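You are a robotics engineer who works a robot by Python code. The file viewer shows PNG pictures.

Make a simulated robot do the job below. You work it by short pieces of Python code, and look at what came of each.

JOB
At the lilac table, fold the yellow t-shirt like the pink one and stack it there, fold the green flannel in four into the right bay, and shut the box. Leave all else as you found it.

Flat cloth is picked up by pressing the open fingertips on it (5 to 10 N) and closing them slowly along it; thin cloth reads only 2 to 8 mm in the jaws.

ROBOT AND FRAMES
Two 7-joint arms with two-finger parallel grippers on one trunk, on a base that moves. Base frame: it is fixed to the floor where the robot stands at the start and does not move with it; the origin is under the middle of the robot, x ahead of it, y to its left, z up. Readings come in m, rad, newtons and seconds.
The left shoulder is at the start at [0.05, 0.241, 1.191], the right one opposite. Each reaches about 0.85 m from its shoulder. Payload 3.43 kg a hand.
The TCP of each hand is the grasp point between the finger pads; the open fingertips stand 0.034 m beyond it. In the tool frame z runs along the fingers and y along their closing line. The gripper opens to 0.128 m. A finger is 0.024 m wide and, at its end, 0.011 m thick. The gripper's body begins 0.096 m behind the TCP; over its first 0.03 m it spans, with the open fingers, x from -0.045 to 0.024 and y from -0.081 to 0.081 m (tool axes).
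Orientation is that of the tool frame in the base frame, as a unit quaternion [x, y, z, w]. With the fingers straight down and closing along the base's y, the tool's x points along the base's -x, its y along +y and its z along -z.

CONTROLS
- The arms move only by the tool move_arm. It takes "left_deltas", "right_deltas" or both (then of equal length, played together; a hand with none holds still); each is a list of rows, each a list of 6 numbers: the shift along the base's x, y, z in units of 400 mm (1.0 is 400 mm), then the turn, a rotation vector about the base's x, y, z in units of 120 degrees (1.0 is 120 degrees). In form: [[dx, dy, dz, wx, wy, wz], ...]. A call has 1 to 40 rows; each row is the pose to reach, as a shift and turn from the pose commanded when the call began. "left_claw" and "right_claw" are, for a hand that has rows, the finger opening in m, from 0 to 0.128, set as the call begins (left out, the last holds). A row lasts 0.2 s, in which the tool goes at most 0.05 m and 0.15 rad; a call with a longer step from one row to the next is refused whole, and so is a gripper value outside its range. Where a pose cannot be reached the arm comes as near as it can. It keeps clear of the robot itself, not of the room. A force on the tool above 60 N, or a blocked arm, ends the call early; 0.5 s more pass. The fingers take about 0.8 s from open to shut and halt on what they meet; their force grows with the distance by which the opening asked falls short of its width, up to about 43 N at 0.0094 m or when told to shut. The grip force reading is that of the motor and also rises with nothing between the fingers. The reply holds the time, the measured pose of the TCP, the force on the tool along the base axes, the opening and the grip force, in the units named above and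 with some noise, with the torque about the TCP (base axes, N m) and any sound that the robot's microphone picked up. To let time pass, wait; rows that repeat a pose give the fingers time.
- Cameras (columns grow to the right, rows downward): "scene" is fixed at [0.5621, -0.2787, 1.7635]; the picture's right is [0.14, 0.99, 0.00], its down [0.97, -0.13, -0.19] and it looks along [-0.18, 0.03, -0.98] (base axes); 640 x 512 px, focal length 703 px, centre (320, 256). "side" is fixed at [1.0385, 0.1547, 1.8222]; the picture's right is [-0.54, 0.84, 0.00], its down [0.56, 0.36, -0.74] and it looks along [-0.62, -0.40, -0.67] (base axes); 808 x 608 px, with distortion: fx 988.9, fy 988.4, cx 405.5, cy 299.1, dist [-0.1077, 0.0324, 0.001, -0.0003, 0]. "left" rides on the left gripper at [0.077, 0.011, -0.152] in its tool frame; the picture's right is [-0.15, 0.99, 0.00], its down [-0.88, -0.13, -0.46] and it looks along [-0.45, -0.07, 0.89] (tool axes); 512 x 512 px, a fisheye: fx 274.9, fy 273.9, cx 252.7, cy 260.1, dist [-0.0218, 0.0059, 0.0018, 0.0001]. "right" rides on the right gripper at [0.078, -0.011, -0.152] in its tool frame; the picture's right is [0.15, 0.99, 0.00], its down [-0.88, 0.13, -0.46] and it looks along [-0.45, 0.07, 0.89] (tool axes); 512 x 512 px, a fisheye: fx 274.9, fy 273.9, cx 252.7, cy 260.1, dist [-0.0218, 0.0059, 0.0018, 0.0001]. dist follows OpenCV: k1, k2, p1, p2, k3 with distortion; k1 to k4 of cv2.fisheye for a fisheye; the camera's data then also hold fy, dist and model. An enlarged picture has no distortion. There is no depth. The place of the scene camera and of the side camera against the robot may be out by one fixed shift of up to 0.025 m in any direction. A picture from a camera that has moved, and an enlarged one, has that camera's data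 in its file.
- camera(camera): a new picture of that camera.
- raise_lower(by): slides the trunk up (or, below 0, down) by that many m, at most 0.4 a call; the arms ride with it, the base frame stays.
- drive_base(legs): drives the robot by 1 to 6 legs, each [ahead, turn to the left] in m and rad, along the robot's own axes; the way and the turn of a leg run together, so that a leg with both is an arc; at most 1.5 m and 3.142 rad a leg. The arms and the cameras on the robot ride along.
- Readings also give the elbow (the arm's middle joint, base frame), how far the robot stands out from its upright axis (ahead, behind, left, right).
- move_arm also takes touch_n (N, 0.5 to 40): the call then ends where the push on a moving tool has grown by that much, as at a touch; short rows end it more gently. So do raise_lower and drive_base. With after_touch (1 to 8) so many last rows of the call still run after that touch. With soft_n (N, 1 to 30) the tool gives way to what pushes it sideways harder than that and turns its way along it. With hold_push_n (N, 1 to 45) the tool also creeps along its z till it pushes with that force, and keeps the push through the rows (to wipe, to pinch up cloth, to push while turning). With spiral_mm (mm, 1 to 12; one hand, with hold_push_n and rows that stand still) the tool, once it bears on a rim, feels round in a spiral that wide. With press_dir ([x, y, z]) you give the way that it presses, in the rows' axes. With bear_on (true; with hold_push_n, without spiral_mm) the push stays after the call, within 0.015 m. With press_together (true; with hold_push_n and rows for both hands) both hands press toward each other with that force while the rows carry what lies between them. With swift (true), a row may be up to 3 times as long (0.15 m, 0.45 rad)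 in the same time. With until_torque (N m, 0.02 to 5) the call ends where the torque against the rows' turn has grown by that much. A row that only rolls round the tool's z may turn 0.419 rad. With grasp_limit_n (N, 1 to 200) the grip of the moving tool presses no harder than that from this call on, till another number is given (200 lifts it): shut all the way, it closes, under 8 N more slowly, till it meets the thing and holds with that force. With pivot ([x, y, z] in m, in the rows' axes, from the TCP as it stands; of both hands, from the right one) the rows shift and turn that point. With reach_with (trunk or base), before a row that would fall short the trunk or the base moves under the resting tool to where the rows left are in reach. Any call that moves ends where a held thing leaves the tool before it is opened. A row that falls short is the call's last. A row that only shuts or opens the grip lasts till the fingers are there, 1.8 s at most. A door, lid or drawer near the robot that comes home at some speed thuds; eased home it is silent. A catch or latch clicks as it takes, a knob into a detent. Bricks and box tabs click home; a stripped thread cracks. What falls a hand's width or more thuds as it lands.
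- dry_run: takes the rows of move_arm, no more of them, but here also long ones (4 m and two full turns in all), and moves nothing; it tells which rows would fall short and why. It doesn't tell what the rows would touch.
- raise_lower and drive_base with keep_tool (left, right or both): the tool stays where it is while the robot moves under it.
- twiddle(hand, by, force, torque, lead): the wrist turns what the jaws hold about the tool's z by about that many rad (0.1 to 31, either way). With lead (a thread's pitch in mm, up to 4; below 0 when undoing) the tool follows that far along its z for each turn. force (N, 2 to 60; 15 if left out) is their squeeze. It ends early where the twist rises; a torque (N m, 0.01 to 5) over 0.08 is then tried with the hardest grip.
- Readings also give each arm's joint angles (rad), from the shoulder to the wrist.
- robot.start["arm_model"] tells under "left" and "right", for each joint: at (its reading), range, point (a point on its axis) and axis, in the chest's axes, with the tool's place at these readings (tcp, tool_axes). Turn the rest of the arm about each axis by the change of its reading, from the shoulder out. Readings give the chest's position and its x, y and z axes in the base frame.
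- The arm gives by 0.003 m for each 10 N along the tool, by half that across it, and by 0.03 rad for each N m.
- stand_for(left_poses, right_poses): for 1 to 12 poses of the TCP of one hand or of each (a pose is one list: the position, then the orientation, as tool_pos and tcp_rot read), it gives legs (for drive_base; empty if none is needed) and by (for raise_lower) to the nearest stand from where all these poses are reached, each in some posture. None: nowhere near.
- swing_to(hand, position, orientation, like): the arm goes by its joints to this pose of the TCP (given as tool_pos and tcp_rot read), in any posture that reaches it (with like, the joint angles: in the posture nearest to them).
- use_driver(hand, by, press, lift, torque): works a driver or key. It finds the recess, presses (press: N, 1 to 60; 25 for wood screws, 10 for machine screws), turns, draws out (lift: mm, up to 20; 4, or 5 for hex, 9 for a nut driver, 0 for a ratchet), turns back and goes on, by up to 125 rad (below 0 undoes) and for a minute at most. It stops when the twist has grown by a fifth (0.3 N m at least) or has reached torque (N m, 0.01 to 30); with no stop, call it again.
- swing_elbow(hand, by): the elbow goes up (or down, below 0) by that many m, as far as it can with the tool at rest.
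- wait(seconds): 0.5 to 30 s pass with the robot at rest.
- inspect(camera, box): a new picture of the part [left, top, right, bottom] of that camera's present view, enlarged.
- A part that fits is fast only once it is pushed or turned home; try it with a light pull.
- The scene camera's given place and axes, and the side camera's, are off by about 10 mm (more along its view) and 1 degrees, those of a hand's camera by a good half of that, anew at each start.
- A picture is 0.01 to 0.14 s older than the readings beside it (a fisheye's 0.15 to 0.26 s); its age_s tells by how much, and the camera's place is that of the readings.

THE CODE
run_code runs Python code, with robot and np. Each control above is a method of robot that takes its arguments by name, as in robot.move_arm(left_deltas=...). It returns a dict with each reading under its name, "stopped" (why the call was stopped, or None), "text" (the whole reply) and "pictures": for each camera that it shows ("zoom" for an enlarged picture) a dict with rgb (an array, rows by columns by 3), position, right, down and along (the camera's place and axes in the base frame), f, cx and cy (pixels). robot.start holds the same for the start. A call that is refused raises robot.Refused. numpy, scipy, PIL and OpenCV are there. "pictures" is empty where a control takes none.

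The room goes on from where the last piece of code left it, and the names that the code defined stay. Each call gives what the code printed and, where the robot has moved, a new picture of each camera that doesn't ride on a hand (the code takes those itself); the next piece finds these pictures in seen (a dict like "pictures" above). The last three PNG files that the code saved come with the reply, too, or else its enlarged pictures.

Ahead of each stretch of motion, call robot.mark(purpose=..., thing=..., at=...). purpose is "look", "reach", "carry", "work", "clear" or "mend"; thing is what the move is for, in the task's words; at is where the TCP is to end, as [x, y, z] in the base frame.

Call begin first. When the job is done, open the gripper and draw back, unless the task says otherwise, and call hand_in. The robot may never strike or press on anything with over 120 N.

Request:
begin()

```text
The code runs in /workdir/runs/start0.
t: 0.0
left_tool_pos: [0.3685, -0.0578, 1.206]
left_tcp_rot: [0.0, 1.0, 0.001, 0.0]
left_force: [0.0, 0.0, 0.0]
left_wrist_torque: [0.0, 0.0, 0.0]
left_width: 0.1279
left_grasp_force: 0.1
left_joint angles: [2.274, 0.019, -1.618, 1.335, 2.265, -1.7, 1.346]
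left_elbow: [0.287, 0.227, 1.391]
right_tool_pos: [0.2572, -0.3574, 1.1952]
right_tcp_rot: [-0.001, 1.0, 0.0, 0.0]
right_force: [0.0, 0.0, 0.0]
right_wrist_torque: [0.0, 0.0, 0.0]
right_width: 0.1279
right_grasp_force: 0.0
right_joint angles: [0.408, 2.199, 0.15, 2.103, -0.752, 1.733, -2.627]
right_elbow: [-0.005, -0.49, 1.368]
trunk travel left (down, up): [-0.362, 0.039]
robot x, y, heading: [-0.0012, 0.001, -0.005]
stands out: [0.41, 0.28, 0.29, 0.56]
chest position: [0.0, 0.0, 1.191]
chest axes: [[1.0, 0.0, 0.0], [0.0, 1.0, 0.0], [0.0, 0.0, 1.0]]
at 0 s; pictures: scene, side
```

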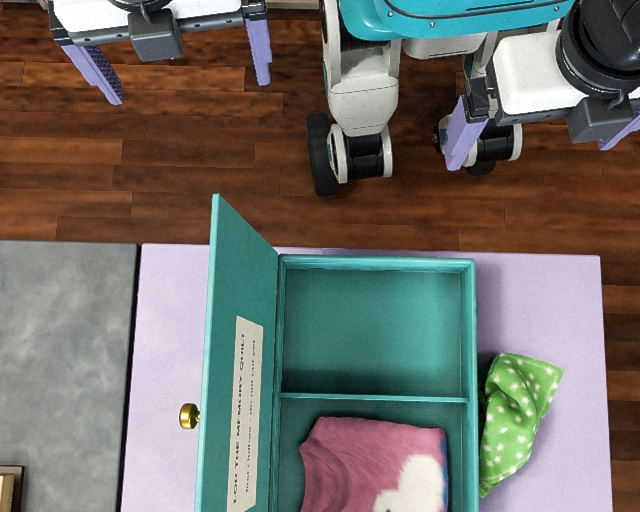

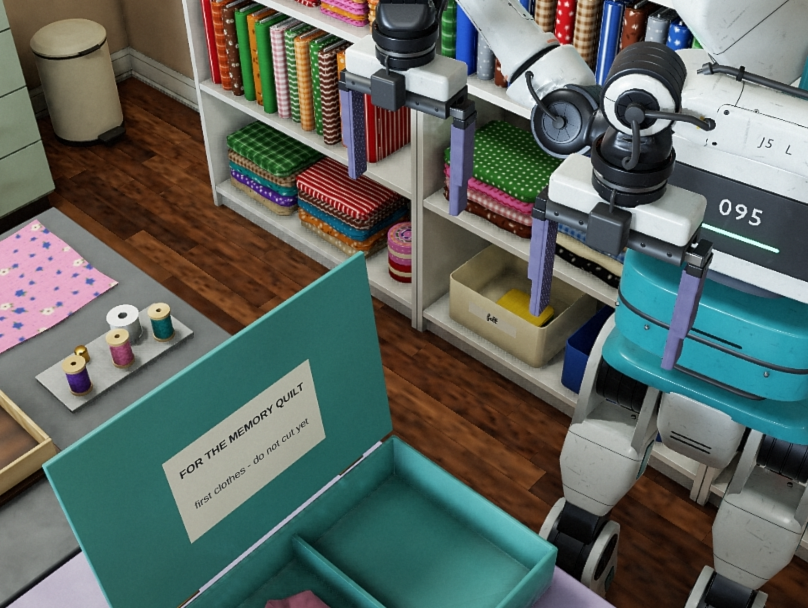

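```python
import json
for k,v in robot.start.items():
    if k not in('pictures','text'): print(k, v)
for k,p in robot.start['pictures'].items():
    print(k,{a:b for a,b in p.items() if a!='rgb'})
from PIL import Image
for c in ['left','right']:
    r=robot.camera(camera=c)
    p=r['pictures'][c]
    print({a:b for a,b in p.items() if a!='rgb'})
    Image.fromarray(p['rgb']).resize((1024,1024),Image.LANCZOS).save(c+'.png')
print([m for m in dir(robot) if not m.startswith('_')])
```

```text
stopped None
t 0.0
left_tool_pos [0.3685, -0.0578, 1.206]
left_tcp_rot [0.0, 1.0, 0.001, 0.0]
left_force [0.0, 0.0, 0.0]
left_wrist_torque [0.0, 0.0, 0.0]
left_width 0.1279
left_grasp_force 0.1
left_joint angles [2.274, 0.019, -1.618, 1.335, 2.265, -1.7, 1.346]
left_elbow [0.287, 0.227, 1.391]
right_tool_pos [0.2572, -0.3574, 1.1952]
right_tcp_rot [-0.001, 1.0, 0.0, 0.0]
right_force [0.0, 0.0, 0.0]
right_wrist_torque [0.0, 0.0, 0.0]
right_width 0.1279
right_grasp_force 0.0
right_joint angles [0.408, 2.199, 0.15, 2.103, -0.752, 1.733, -2.627]
right_elbow [-0.005, -0.49, 1.368]
trunk travel left (down, up) [-0.362, 0.039]
robot x, y, heading [-0.0012, 0.001, -0.005]
stands out [0.41, 0.28, 0.29, 0.56]
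chest position [0.0, 0.0, 1.191]
chest axes [[1.0, 0.0, 0.0], [0.0, 1.0, 0.0], [0.0, 0.0, 1.0]]
arm_model {'left': {'at': [2.27399, 0.0185, -1.61844, 1.33448, 2.26474, -1.69978, 1.34565], 'range': [[-1.15192, 2.96706], [-0.40143, 2.56563], [-2.56563, 2.56563], [0.03491, 2.51327], [-2.86234, 2.86234], [-2.00713, 2.00713], [-3.00197, 3.00197]], 'point': [[0.05, 0.1767, 0.0], [0.05, 0.2411, 0.0], [0.1209, 0.2429, 0.0601], [0.2873, 0.2269, 0.2], [0.3233, 0.1391, 0.2249], [0.3686, -0.058, 0.251], [0.3686, -0.058, 0.196]], 'axis': [[0.0, -1.0, 0.0], [-0.6467, 0.0, 0.7627], [-0.7626, -0.0185, -0.6466], [0.6453, 0.0476, -0.7625], [-0.2221, 0.9666, -0.1277], [-0.9746, -0.224, 0.0], [0.0002, -0.0009, 1.0]], 'slides': [False, False, False, False, False, False, False], 'tcp': [0.3685, -0.0578, 0.015], 'tool_axes': [[-1.0, -0.0007, 0.0002], [-0.0007, 1.0, 0.0009], [-0.0002, 0.0009, -1.0]]}, 'right': {'at': [0.40893, 2.19859, 0.15097, 2.1026, -0.75294, 1.73259, -2.62742], 'range': [[-1.15192, 2.96706], [-0.40143, 2.56563], [-2.56563, 2.56563], [0.03491, 2.51327], [-2.86234, 2.86234], [-2.00713, 2.00713], [-3.00197, 3.00197]], 'point': [[0.05, -0.1768, 0.0], [0.05, -0.2412, 0.0], [0.0283, -0.3164, 0.0501], [-0.0052, -0.4903, 0.1772], [0.0819, -0.4566, 0.2071], [0.257, -0.3574, 0.2401], [0.2571, -0.3574, 0.1851]], 'axis': [[0.0, -1.0, 0.0], [-0.9175, 0.0, -0.3976], [-0.2336, -0.8093, 0.539], [-0.4561, 0.5807, 0.6743], [0.8586, 0.4865, 0.1617], [-0.4929, 0.8701, -0.0006], [0.0008, -0.0002, -1.0]], 'slides': [False, False, False, False, False, False, False], 'tcp': [0.2572, -0.3574, 0.0041], 'tool_axes': [[-1.0, -0.0014, -0.0008], [-0.0014, 1.0, -0.0002], [0.0008, -0.0002, -1.0]]}}
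scene {'position': array([ 0.5621, -0.2787,  1.7635]), 'right': array([0.1359, 0.9907, 0.    ]), 'down': array([ 0.9735, -0.1336, -0.1858]), 'along': array([-0.1841,  0.0253, -0.9826]), 'f': 703.4, 'cx': 320.0, 'cy': 256.0, 'age_s': 0.062}
right {'position': array([ 0.1806, -0.3688,  1.3471]), 'right': array([-1.482e-01,  9.889e-01,  5.000e-04]), 'down': array([0.8797, 0.1316, 0.4571]), 'along': array([ 0.4519,  0.0681, -0.8895]), 'f': 274.9, 'cx': 252.7, 'cy': 260.1, 'fy': 273.9, 'dist': array([-0.0218,  0.0059,  0.0018,  0.0001]), 'model': 'fisheye', 'age_s': 0.228}
left {'position': array([ 0.2911, -0.0465,  1.3588]), 'right': array([0.1451, 0.9894, 0.0019]), 'down': array([ 0.8805, -0.13  ,  0.4558]), 'along': array([ 0.4513, -0.0645, -0.8901]), 'f': 274.9, 'cx': 252.7, 'cy': 260.1, 'fy': 273.9, 'dist': array([-0.0218,  0.0059,  0.0018,  0.0001]), 'model': 'fisheye', 'age_s': 0.212}
side {'position': array([1.0385, 0.1547, 1.8222]), 'right': array([-0.5444,  0.8388,  0.    ]), 'down': array([ 0.561 ,  0.3641, -0.7434]), 'along': array([-0.6236, -0.4047, -0.6688]), 'f': 988.9, 'cx': 405.5, 'cy': 299.1, 'fy': 988.4, 'dist': array([-0.1077,  0.0324,  0.001 , -0.0003,  0.    ]), 'model': 'radial', 'age_s': 0.121}
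{'position': array([ 0.2911, -0.0465,  1.3588]), 'right': array([0.1451, 0.9894, 0.0019]), 'down': array([ 0.8805, -0.13  ,  0.4558]), 'along': array([ 0.4513, -0.0645, -0.8901]), 'f': 274.9, 'cx': 252.7, 'cy': 260.1, 'fy': 273.9, 'dist': array([-0.0218,  0.0059,  0.0018,  0.0001]), 'model': 'fisheye', 'age_s': 0.212}
{'position': array([ 0.1806, -0.3688,  1.3471]), 'right': array([-1.482e-01,  9.889e-01,  5.000e-04]), 'down': array([0.8797, 0.1316, 0.4571]), 'along': array([ 0.4519,  0.0681, -0.8895]), 'f': 274.9, 'cx': 252.7, 'cy': 260.1, 'fy': 273.9, 'dist': array([-0.0218,  0.0059,  0.0018,  0.0001]), 'model': 'fisheye', 'age_s': 0.228}
['Refused', 'start']
at 0 s; pictures: left.png, right.png
```

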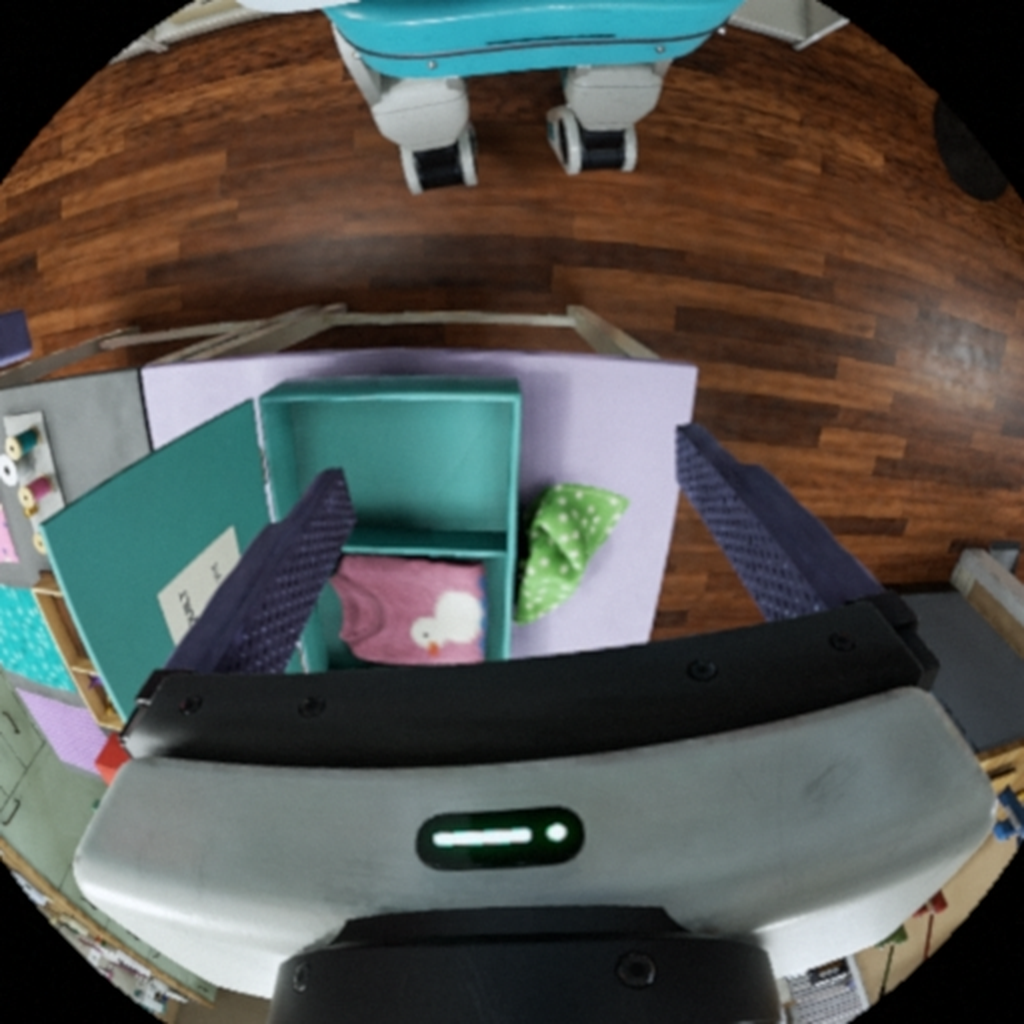

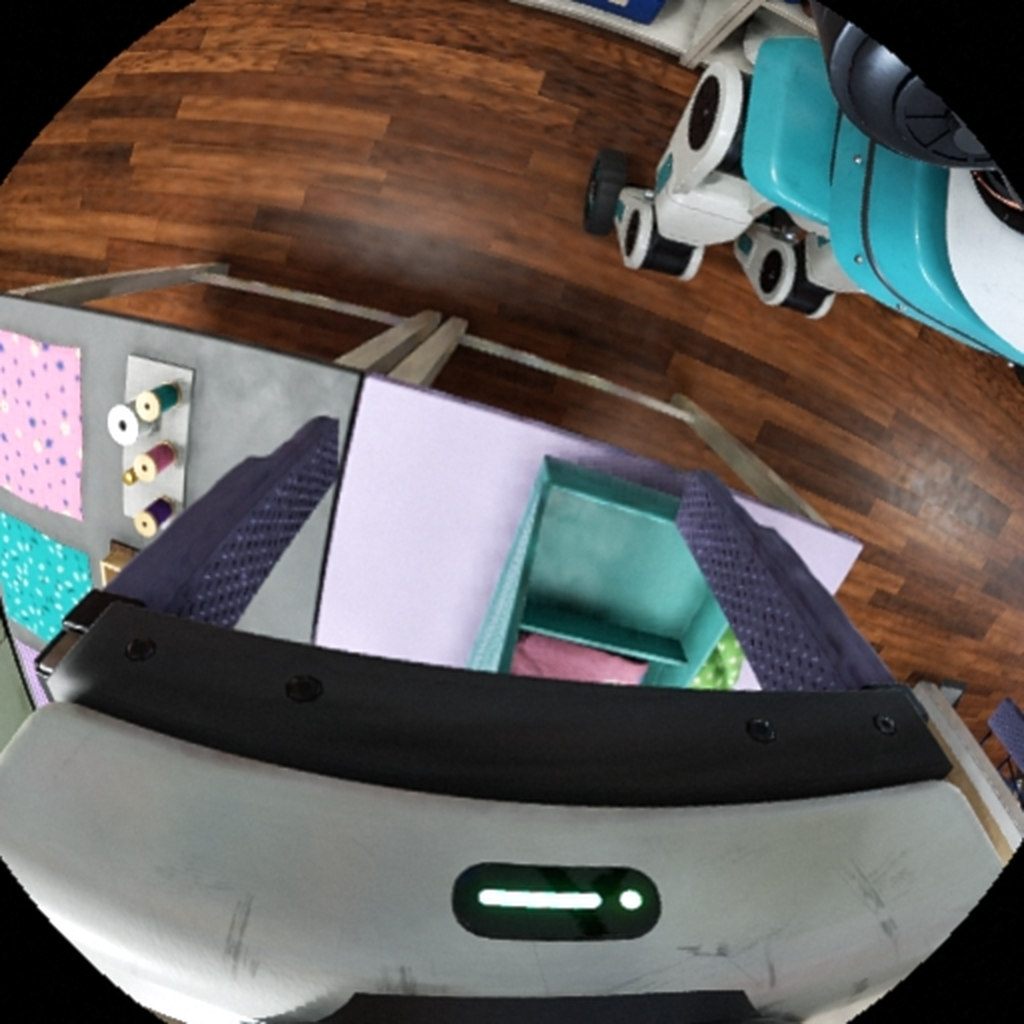

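```python
import cv2
from scipy.spatial.transform import Rotation as Rot
def Rm(p): return np.array([p['right'],p['down'],p['along']])
def proj(p,P):
    P=np.atleast_2d(np.array(P,float)); Q=(P-p['position'])@Rm(p).T
    f=p['f'];fy=p.get('fy',f);m=p.get('model')
    if m=='fisheye':
        r=np.hypot(Q[:,0],Q[:,1]); th=np.arctan2(r,Q[:,2]); k=p['dist']
        td=th*(1+k[0]*th**2+k[1]*th**4+k[2]*th**6+k[3]*th**8)
        s=td/np.maximum(r,1e-9); x=Q[:,0]*s;y=Q[:,1]*s
    else:
        x=Q[:,0]/Q[:,2];y=Q[:,1]/Q[:,2]
        if m=='radial':
            k1,k2,p1,p2,k3=p['dist']; r2=x*x+y*y; d=1+k1*r2+k2*r2**2+k3*r2**3
            x,y=x*d+2*p1*x*y+p2*(r2+2*x*x), y*d+p1*(r2+2*y*y)+2*p2*x*y
    return np.stack([p['cx']+f*x,p['cy']+fy*y],1)
def ray(p,u,v):
    f=p['f'];fy=p.get('fy',f);m=p.get('model')
    x=(u-p['cx'])/f;y=(v-p['cy'])/fy
    if m=='fisheye':
        td=np.hypot(x,y);k=p['dist'];th=td
        for i in range(20): th=td/(1+k[0]*th**2+k[1]*th**4+k[2]*th**6+k[3]*th**8)
        d=np.array([np.sin(th)*x/max(td,1e-9),np.sin(th)*y/max(td,1e-9),np.cos(th)])
    elif m=='radial':
        q=cv2.undistortPoints(np.array([[[u,v]]],float),np.array([[f,0,p['cx']],[0,fy,p['cy']],[0,0,1]]),np.array(p['dist']))[0,0]
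        d=np.array([q[0],q[1],1.])
    else: d=np.array([x,y,1.])
    d=d@Rm(p); return d/np.linalg.norm(d)
def onz(p,u,v,z):
    d=ray(p,u,v); return p['position']+d*(z-p['position'][2])/d[2]
def tri(*obs):
    A=np.zeros((3,3));b=np.zeros(3)
    for p,u,v in obs:
        d=ray(p,u,v);M=np.eye(3)-np.outer(d,d);A+=M;b+=M@p['position']
    X=np.linalg.solve(A,b)
    return X,[round(float(np.linalg.norm(np.cross(X-p['position'],ray(p,u,v)))),4) for p,u,v in obs]
np.set_printoptions(precision=4,suppress=True,linewidth=150)
S0=robot.start['pictures']
def save(p,name,s=2,box=None):
    im=Image.fromarray(p['rgb'] if isinstance(p,dict) else p)
    if box: im=im.crop(box)
    im.resize((int(im.width*s),int(im.height*s)),Image.LANCZOS).save(name)
L0=robot.camera(camera='left')['pictures']['left'];R0=robot.camera(camera='right')['pictures']['right']
print('table near-right corner',tri((S0['scene'],141,244),(L0,143/2,368/2),(R0,365/2,375/2)))
print('table near-left corner',tri((S0['scene'],600,255),(L0,697/2,367/2),(R0,862/2,546/2)))
print('box corner hinge',tri((S0['scene'],279,255),(S0['side'],393,436),(L0,261/2,396/2),(R0,548/2,468/2)))
print('box corner front',tri((S0['scene'],474,259),(S0['side'],557,548),(L0,521/2,394/2)))
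print('lid corner',tri((S0['scene'],216,194),(S0['side'],362,252),(L0,45/2,522/2)))
print('lid corner2',tri((S0['scene'],216,194),(S0['side'],362,252)))
save(S0['scene'],'a.png');save(S0['side'],'b.png',1.6)
```

```text
table near-right corner (array([ 0.3176, -0.5047,  0.7719]), [0.0063, 0.0088, 0.0043])
table near-left corner (array([0.4248, 0.1399, 0.8069]), [0.0125, 0.0044, 0.0105])
box corner hinge (array([ 0.3723, -0.3029,  0.857 ]), [0.0124, 0.0069, 0.0013, 0.0059])
box corner front (array([ 0.4164, -0.0516,  0.8659]), [0.0105, 0.0077, 0.0033])
lid corner (array([ 0.3661, -0.3459,  1.1348]), [0.0082, 0.007, 0.0017])
lid corner2 (array([ 0.3702, -0.3439,  1.1408]), [0.0073, 0.0073])
at 0 s; pictures: a.png, b.png
```

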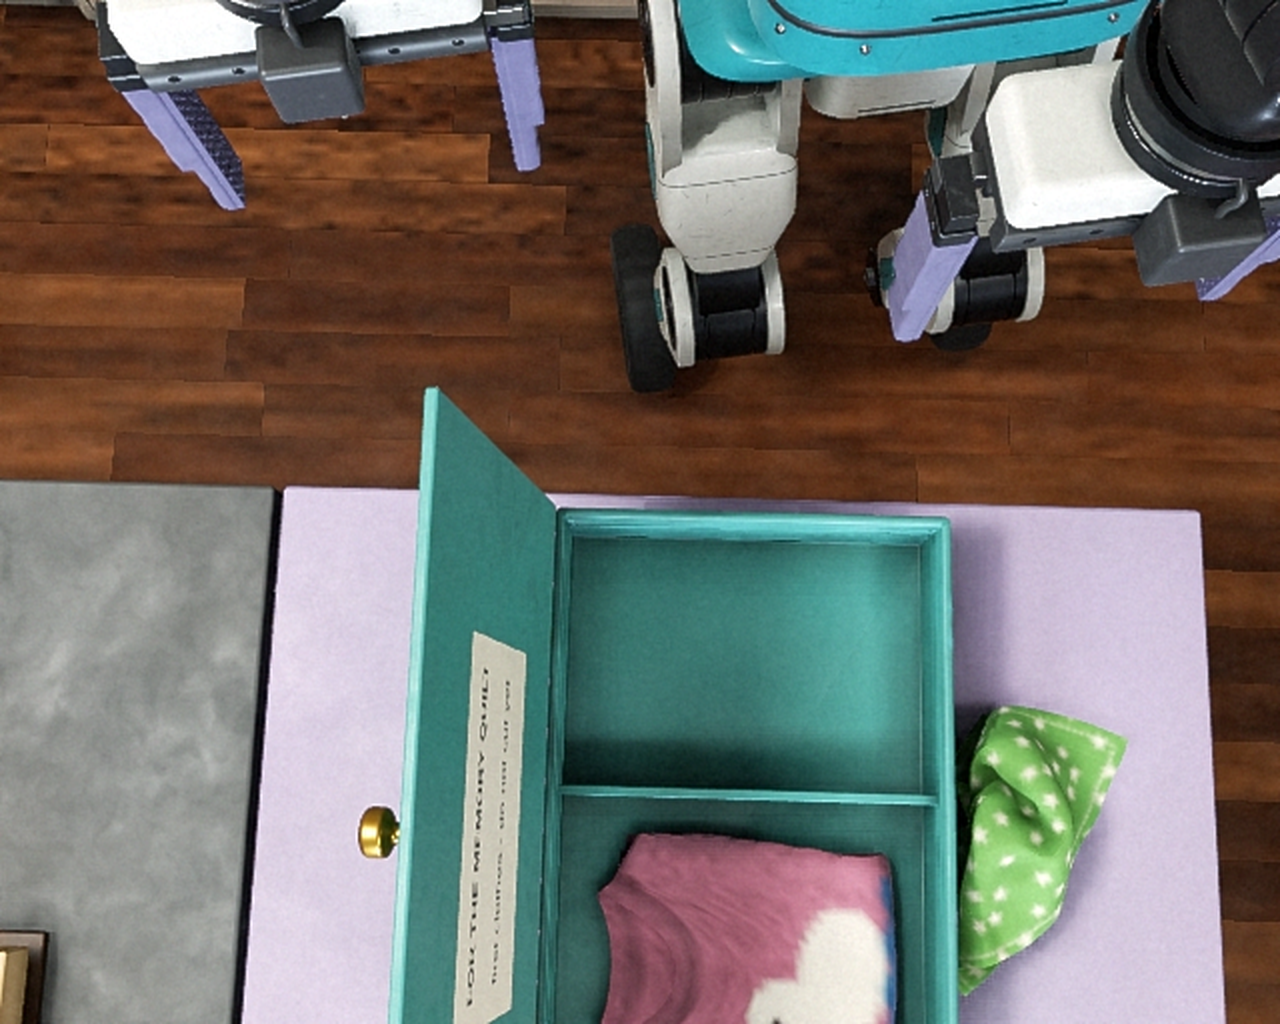

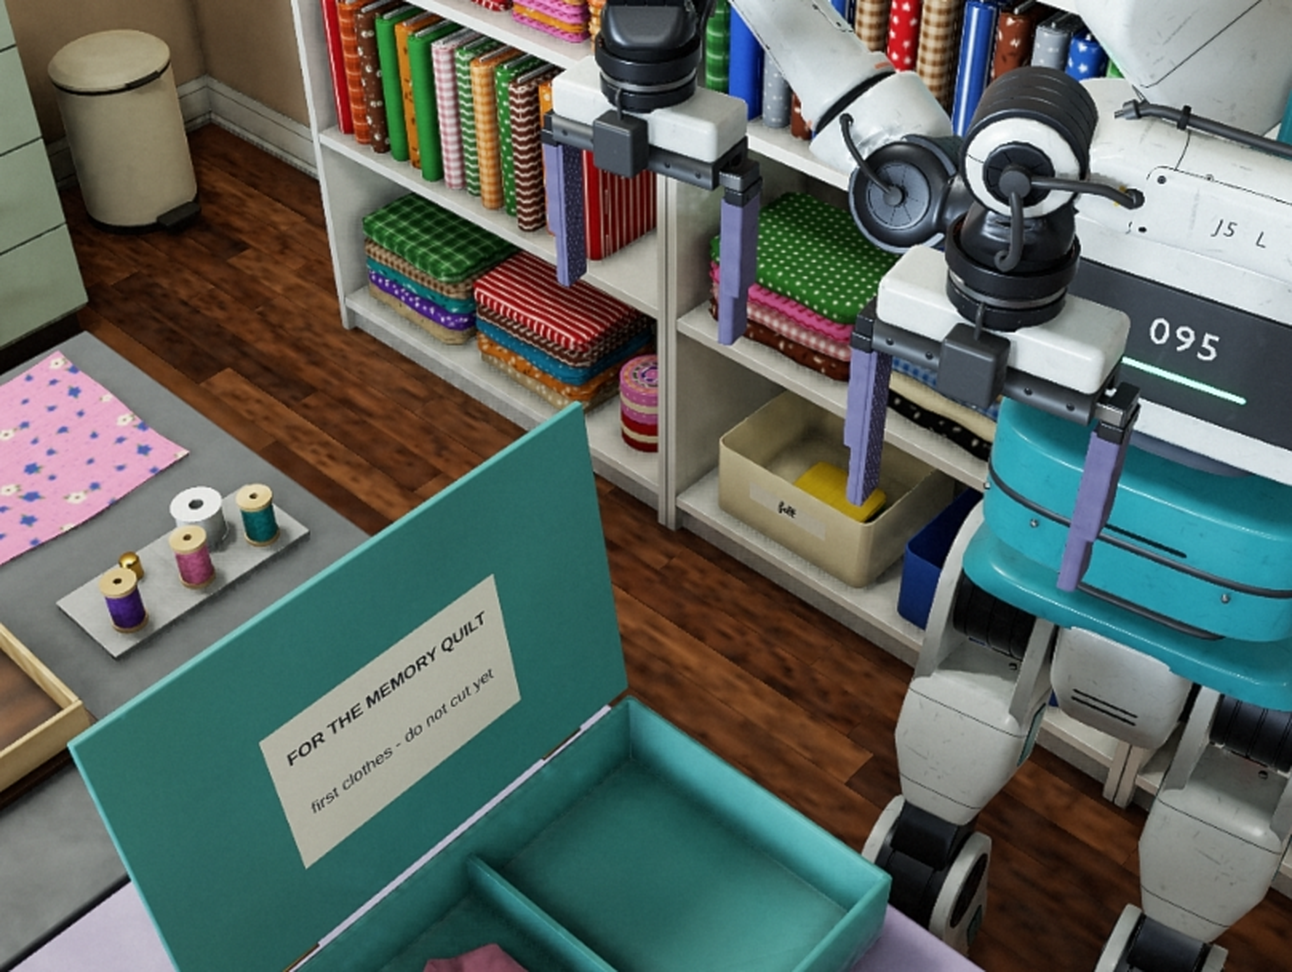

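```python
from PIL import ImageDraw
def ortho(p,z,x0,x1,y0,y1,ppm,grid=0.1,name=None):
    # picture up = +x, left = +y
    H=int((x1-x0)*ppm);W=int((y1-y0)*ppm)
    X,Y=np.meshgrid(x1-(np.arange(H)+.5)/ppm,y1-(np.arange(W)+.5)/ppm,indexing='ij')
    P=np.stack([X.ravel(),Y.ravel(),np.full(X.size,z)],1)
    uv=proj(p,P).astype(np.float32)
    if p.get('model')!='fisheye': uv[((P-p['position'])@p['along'])<0.05]=-10
    im=cv2.remap(p['rgb'],uv[:,0].reshape(H,W),uv[:,1].reshape(H,W),cv2.INTER_CUBIC)
    I=Image.fromarray(im)
    if grid:
        d=ImageDraw.Draw(I,'RGBA')
        for x in np.arange(np.ceil(x0/grid)*grid,x1,grid):
            d.line([(0,(x1-x)*ppm),(W,(x1-x)*ppm)],fill=(255,255,255,70));d.text((2,(x1-x)*ppm),'%.2f'%x,fill=(255,255,0,255))
        for y in np.arange(np.ceil(y0/grid)*grid,y1,grid):
            d.line([((y1-y)*ppm,0),((y1-y)*ppm,H)],fill=(255,255,255,70));d.text(((y1-y)*ppm+2,2),'%.2f'%y,fill=(255,255,0,255))
    if name: I.save(name)
    return I
ortho(L0,0,-1,3,-1.5,2.8,250,0.25,'a.png')
r=robot.inspect(camera='left',box=[380,200,512,460]); z=r['pictures']['zoom']; print({a:b for a,b in z.items() if a!='rgb'}, z['rgb'].shape); save(z,'b.png',1)
r=robot.inspect(camera='left',box=[330,0,512,200]); z=r['pictures']['zoom']; save(z,'c.png',1)
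```

```text
{'position': array([ 0.2911, -0.0465,  1.3588]), 'right': array([0.1451, 0.9894, 0.0019]), 'down': array([ 0.8805, -0.13  ,  0.4558]), 'along': array([ 0.4513, -0.0645, -0.8901]), 'f': 206.1, 'cx': 69.7, 'cy': 69.7, 'age_s': 0.212} (512, 512, 3)
at 0 s; pictures: a.png, b.png, c.png
```

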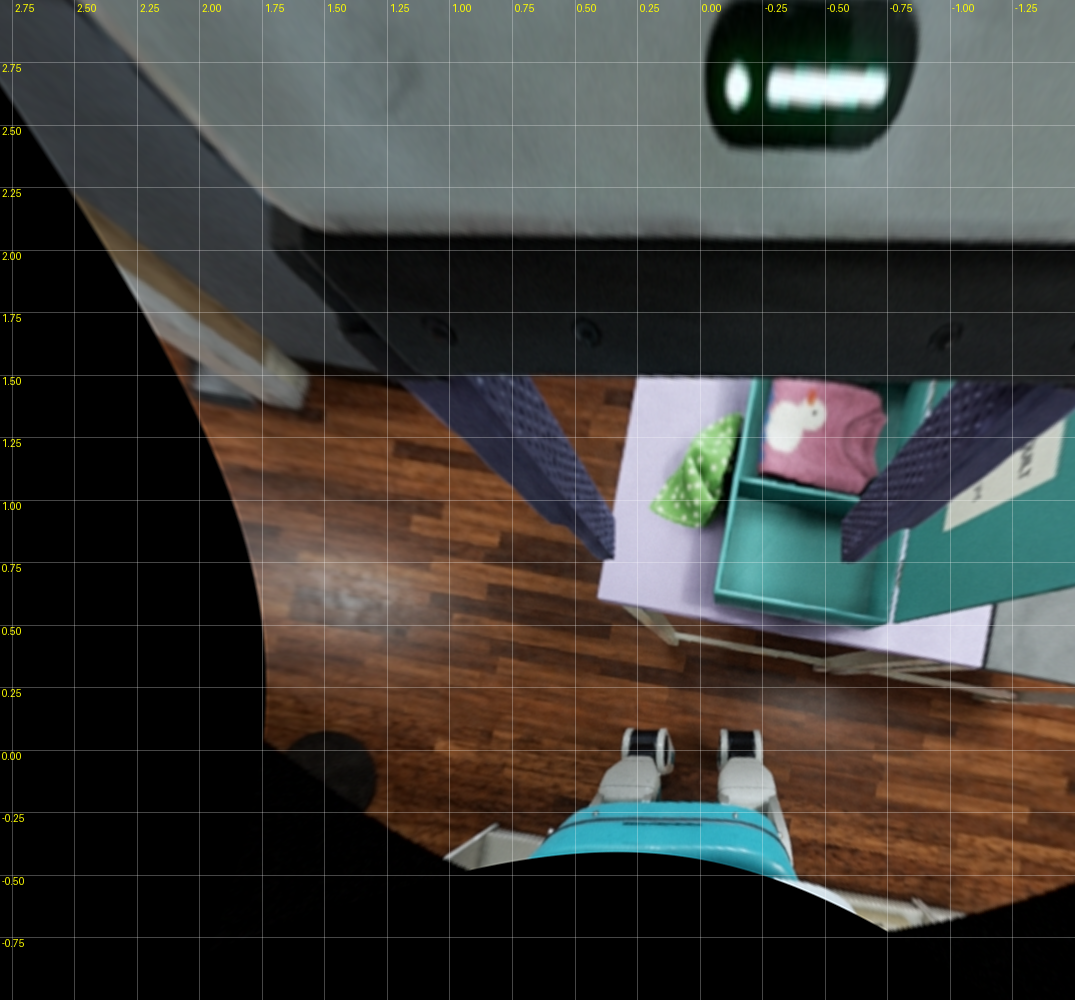

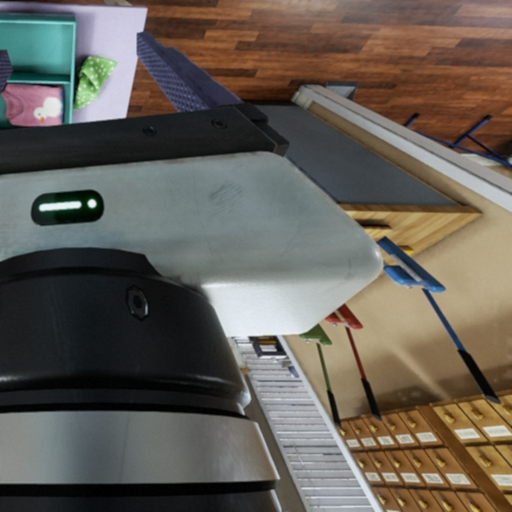

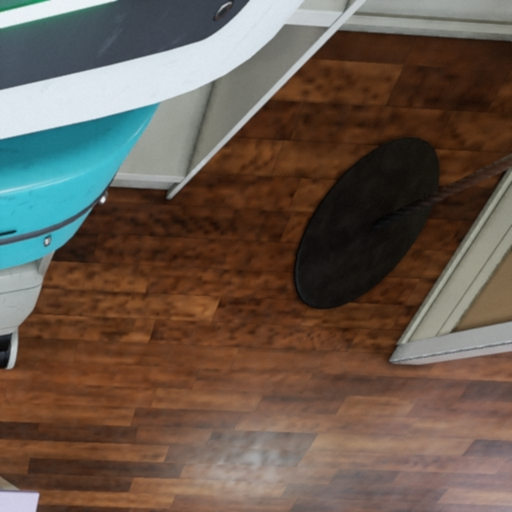

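```python
from scipy.spatial.transform import Slerp
ST=dict(robot.start)
def upd(r):
    for k,v in r.items():
        if k not in('pictures',): ST[k]=v
    return r
def pos(h): return np.array(ST[h+'_tool_pos'],float)
def rot(h): return Rot.from_quat(ST[h+'_tcp_rot'])
def brief(r):
    print('t',r.get('t'),'stopped',r.get('stopped'),'base',r.get('robot x, y, heading'),'chest',r.get('chest position'))
    for h in('left','right'):
        if h+'_tool_pos' in r: print(' ',h,r[h+'_tool_pos'],r[h+'_tcp_rot'],'F',r.get(h+'_force'),'w',r.get(h+'_width'),'g',r.get(h+'_grasp_force'),'q',r.get(h+'_joint angles'))
    known=set(robot.start.keys())
    for k,v in r.items():
        if k not in known: print('  ',k,v)
def torows(h,poses,p0=None,r0=None):
    p0=pos(h) if p0 is None else p0; r0=rot(h) if r0 is None else r0
    return [list(map(float,np.r_[(np.array(p)-p0)/0.4,(R*r0.inv()).as_rotvec()/np.radians(120)])) for p,R in poses]
def line(p0,r0,p1,r1,n,ease=True):
    s=np.arange(1,n+1)/n
    if ease: s=0.5*s+0.5*(3*s**2-2*s**3)
    sl=Slerp([0,1],Rot.concatenate([r0,r1]))
    return [(np.array(p0)+(np.array(p1)-np.array(p0))*t,sl(min(t,1.0))) for t in s]
def down(yaw=0): return Rot.from_euler('z',yaw)*Rot.from_quat([0,1,0,0])
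def cam(c): return robot.camera(camera=c)['pictures'][c]
zc=robot.inspect(camera='left',box=[330,0,512,200])['pictures']['zoom']
print('door frame',onz(zc,392,360,0),'lamp',onz(zc,320,308,0),'shelf',onz(zc,168,198,0))
zb=robot.inspect(camera='left',box=[380,200,512,460])['pictures']['zoom']
print('cab',onz(zb,293,102,0),onz(zb,245,101,0))
l=line(pos('left'),rot('left'),[0.32,0.17,1.26],down(),7);r_=line(pos('right'),rot('right'),[0.29,-0.24,1.26],down(),7)
d=robot.dry_run(left_deltas=torows('left',l),right_deltas=torows('right',r_));print(d['text'])
z=robot.inspect(camera='left',box=[0,150,150,480])['pictures']['zoom'];save(z,'a.png',2)
z=robot.inspect(camera='right',box=[380,280,512,480])['pictures']['zoom'];save(z,'b.png',2)
z=robot.inspect(camera='left',box=[150,255,270,345])['pictures']['zoom'];save(z,'c.png',2)
```

```text
door frame [0.2861 1.8201 0.    ] lamp [0.0731 1.4512 0.    ] shelf [-0.2954  0.8138  0.    ]
cab [1.5332 1.596  0.    ] [1.4661 1.2095 0.    ]
every row is in reach
at 0 s; pictures: scene, side, a.png, b.png, c.png
```

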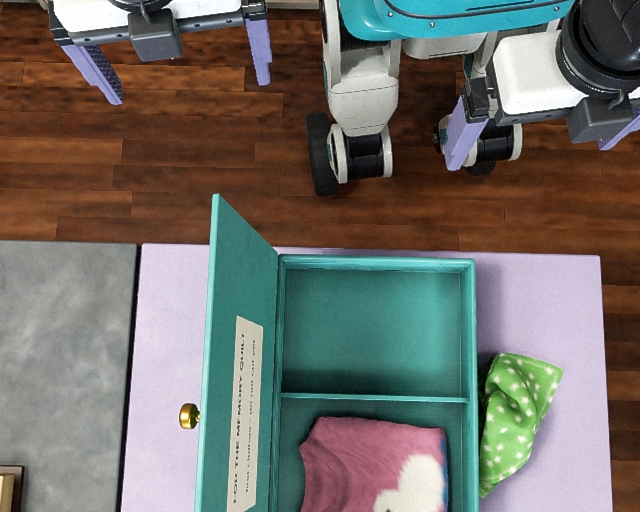

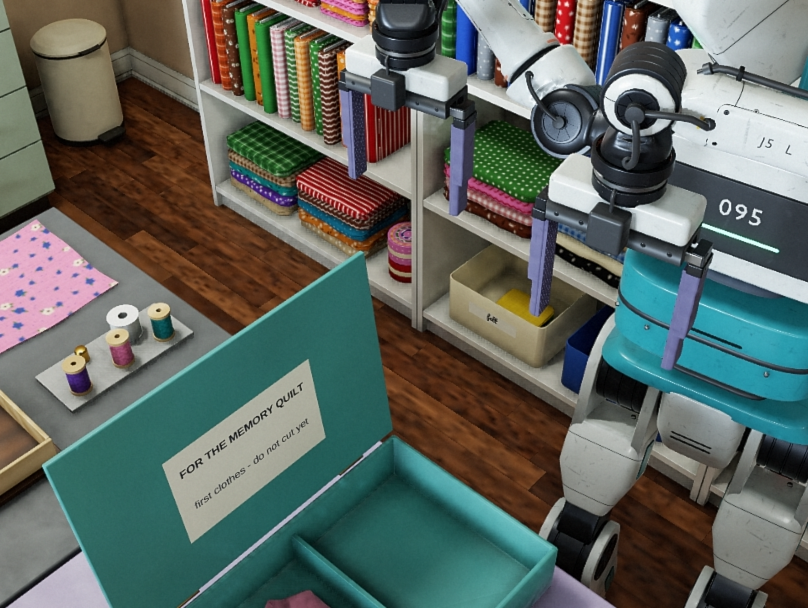

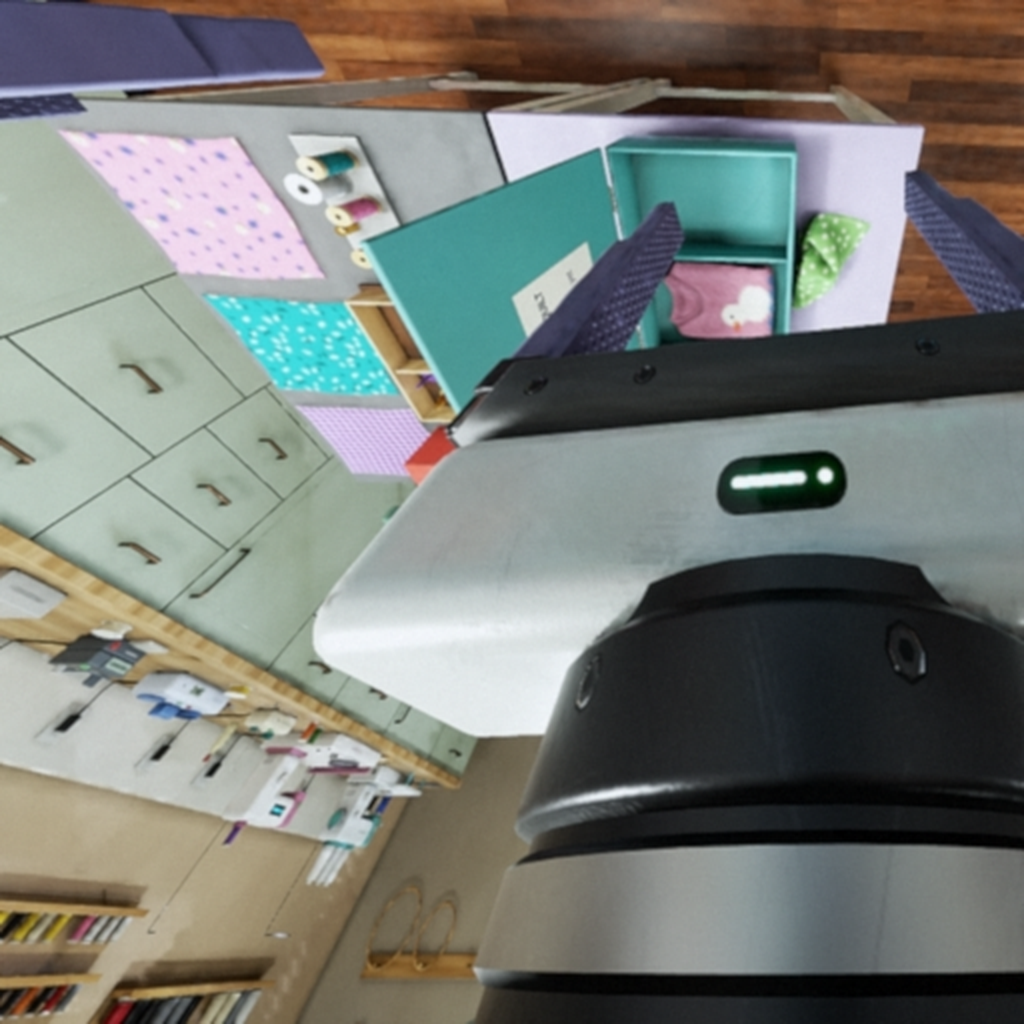

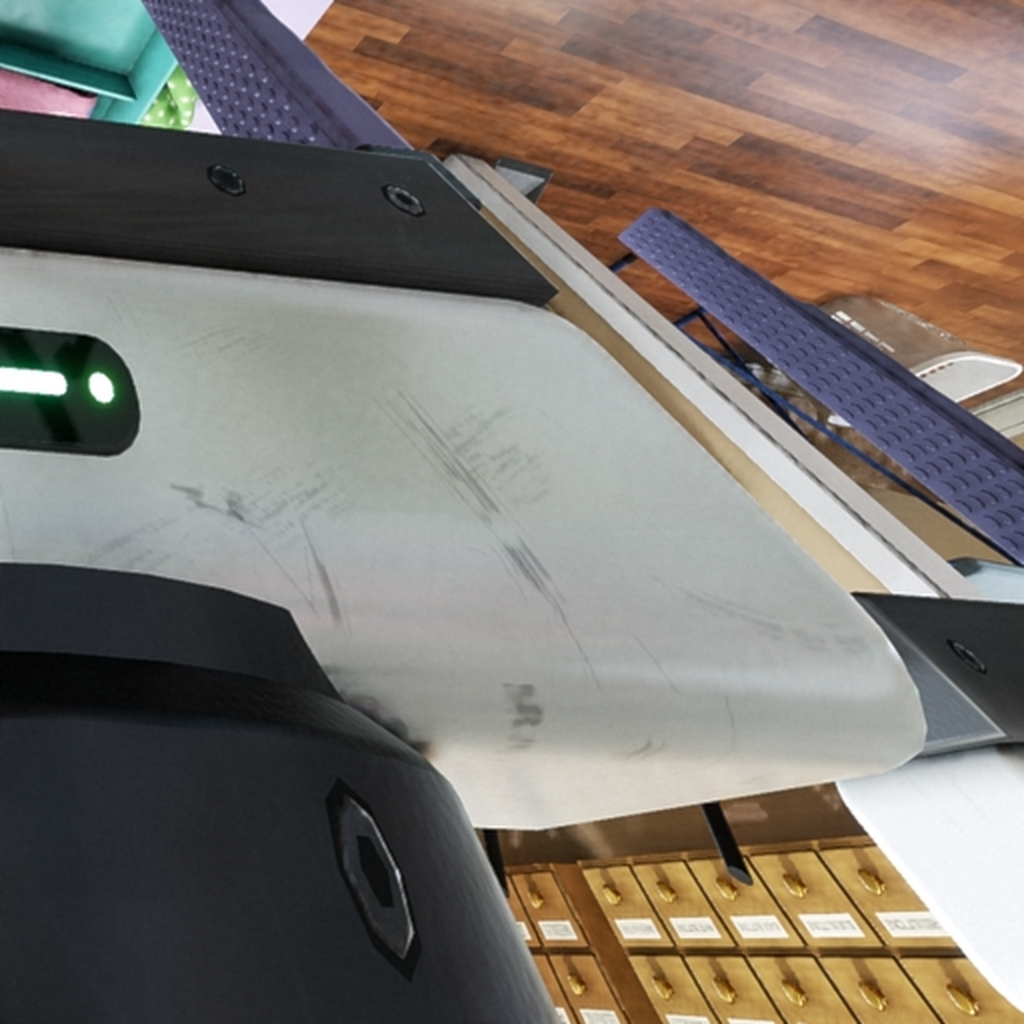

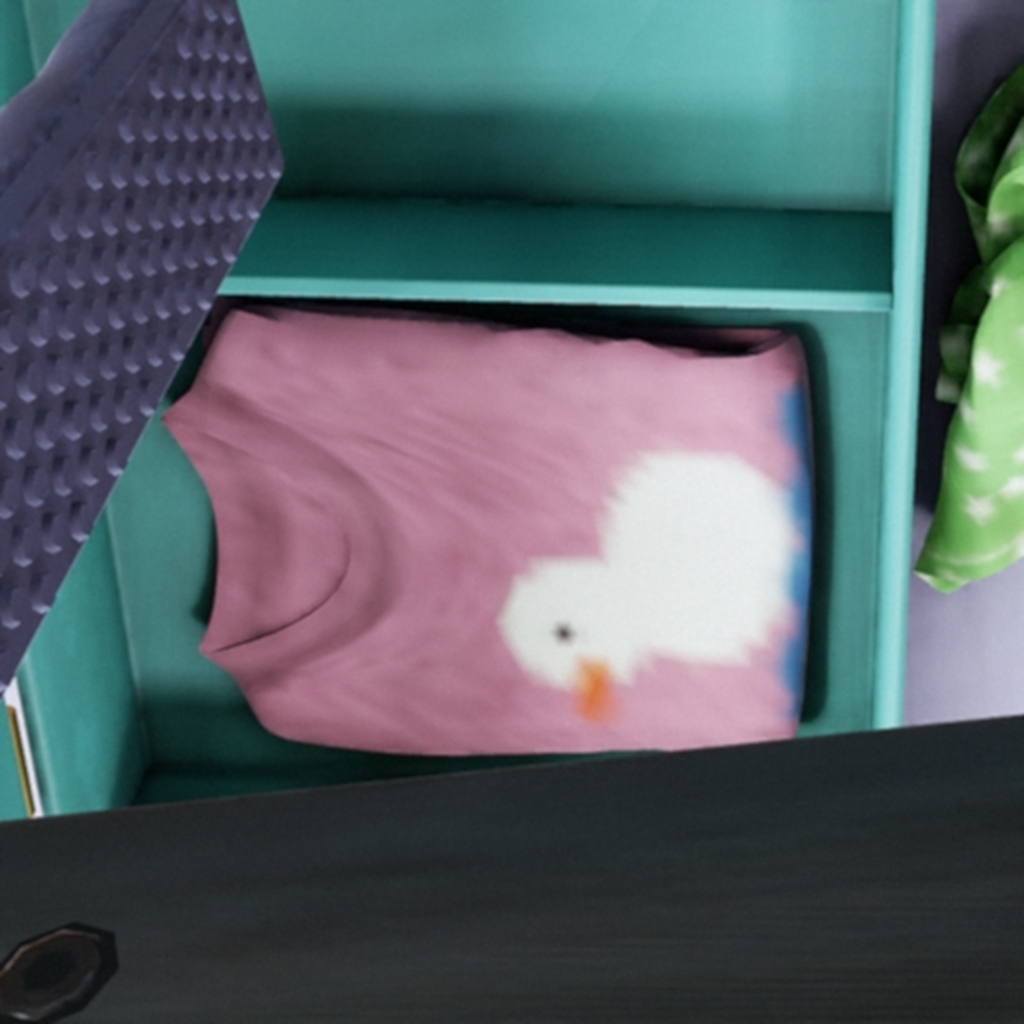

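```python
robot.mark(purpose='reach',thing='yellow t-shirt on the lilac table',at=[0.28,-0.31,1.27])
r=upd(robot.move_arm(right_deltas=torows('right',line(pos('right'),rot('right'),[0.28,-0.31,1.27],down(),4))));brief(r)
robot.mark(purpose='reach',thing='yellow t-shirt on the lilac table',at=[0.82,0.47,1.27])
r=upd(robot.drive_base(legs=[[0,1.42],[0.45,0],[0.707,-1.571]]));brief(r);print(r['stands out'])
L1=cam('left');R1=cam('right');save(L1,'a.png');save(R1,'b.png')
for k,p in r['pictures'].items(): print(k,{a:b for a,b in p.items() if a!='rgb'})
```

```text
t 1.4 stopped None base [-0.0012, 0.001, -0.005] chest [-0.0, -0.0002, 1.1903]
  left [0.3685, -0.0581, 1.206] [0.0, 1.0, 0.001, 0.0] F [0.9, 0.8, 0.9] w 0.1279 g 0.0 q [2.274, 0.017, -1.618, 1.332, 2.265, -1.702, 1.346]
  right [0.2803, -0.3102, 1.2698] [-0.001, 1.0, 0.0, 0.001] F [-1.0, -1.0, -0.4] w 0.1279 g 0.0 q [0.164, 2.365, 0.475, 1.861, -0.592, 1.813, -2.587]
   right joints allow a turn about the tool's z of [5.76, -0.698]
t 11.4 stopped None base [0.5759, 0.8227, -0.141] chest [0.5801, 0.8224, 1.1904]
  left [0.9362, 0.7122, 1.2065] [0.072, 0.997, 0.001, 0.0] F [0.3, 0.8, 0.9] w 0.1279 g 0.0 q [2.274, 0.019, -1.616, 1.333, 2.264, -1.703, 1.346]
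  right [0.8125, 0.4753, 1.2699] [0.071, 0.997, 0.001, 0.001] F [0.7, -1.0, -0.2] w 0.1279 g 0.0 q [0.166, 2.361, 0.475, 1.862, -0.592, 1.813, -2.585]
   cut short leg 3
[0.41, 0.28, 0.29, 0.53]
at 11 s; pictures: scene, side, a.png, b.png
```

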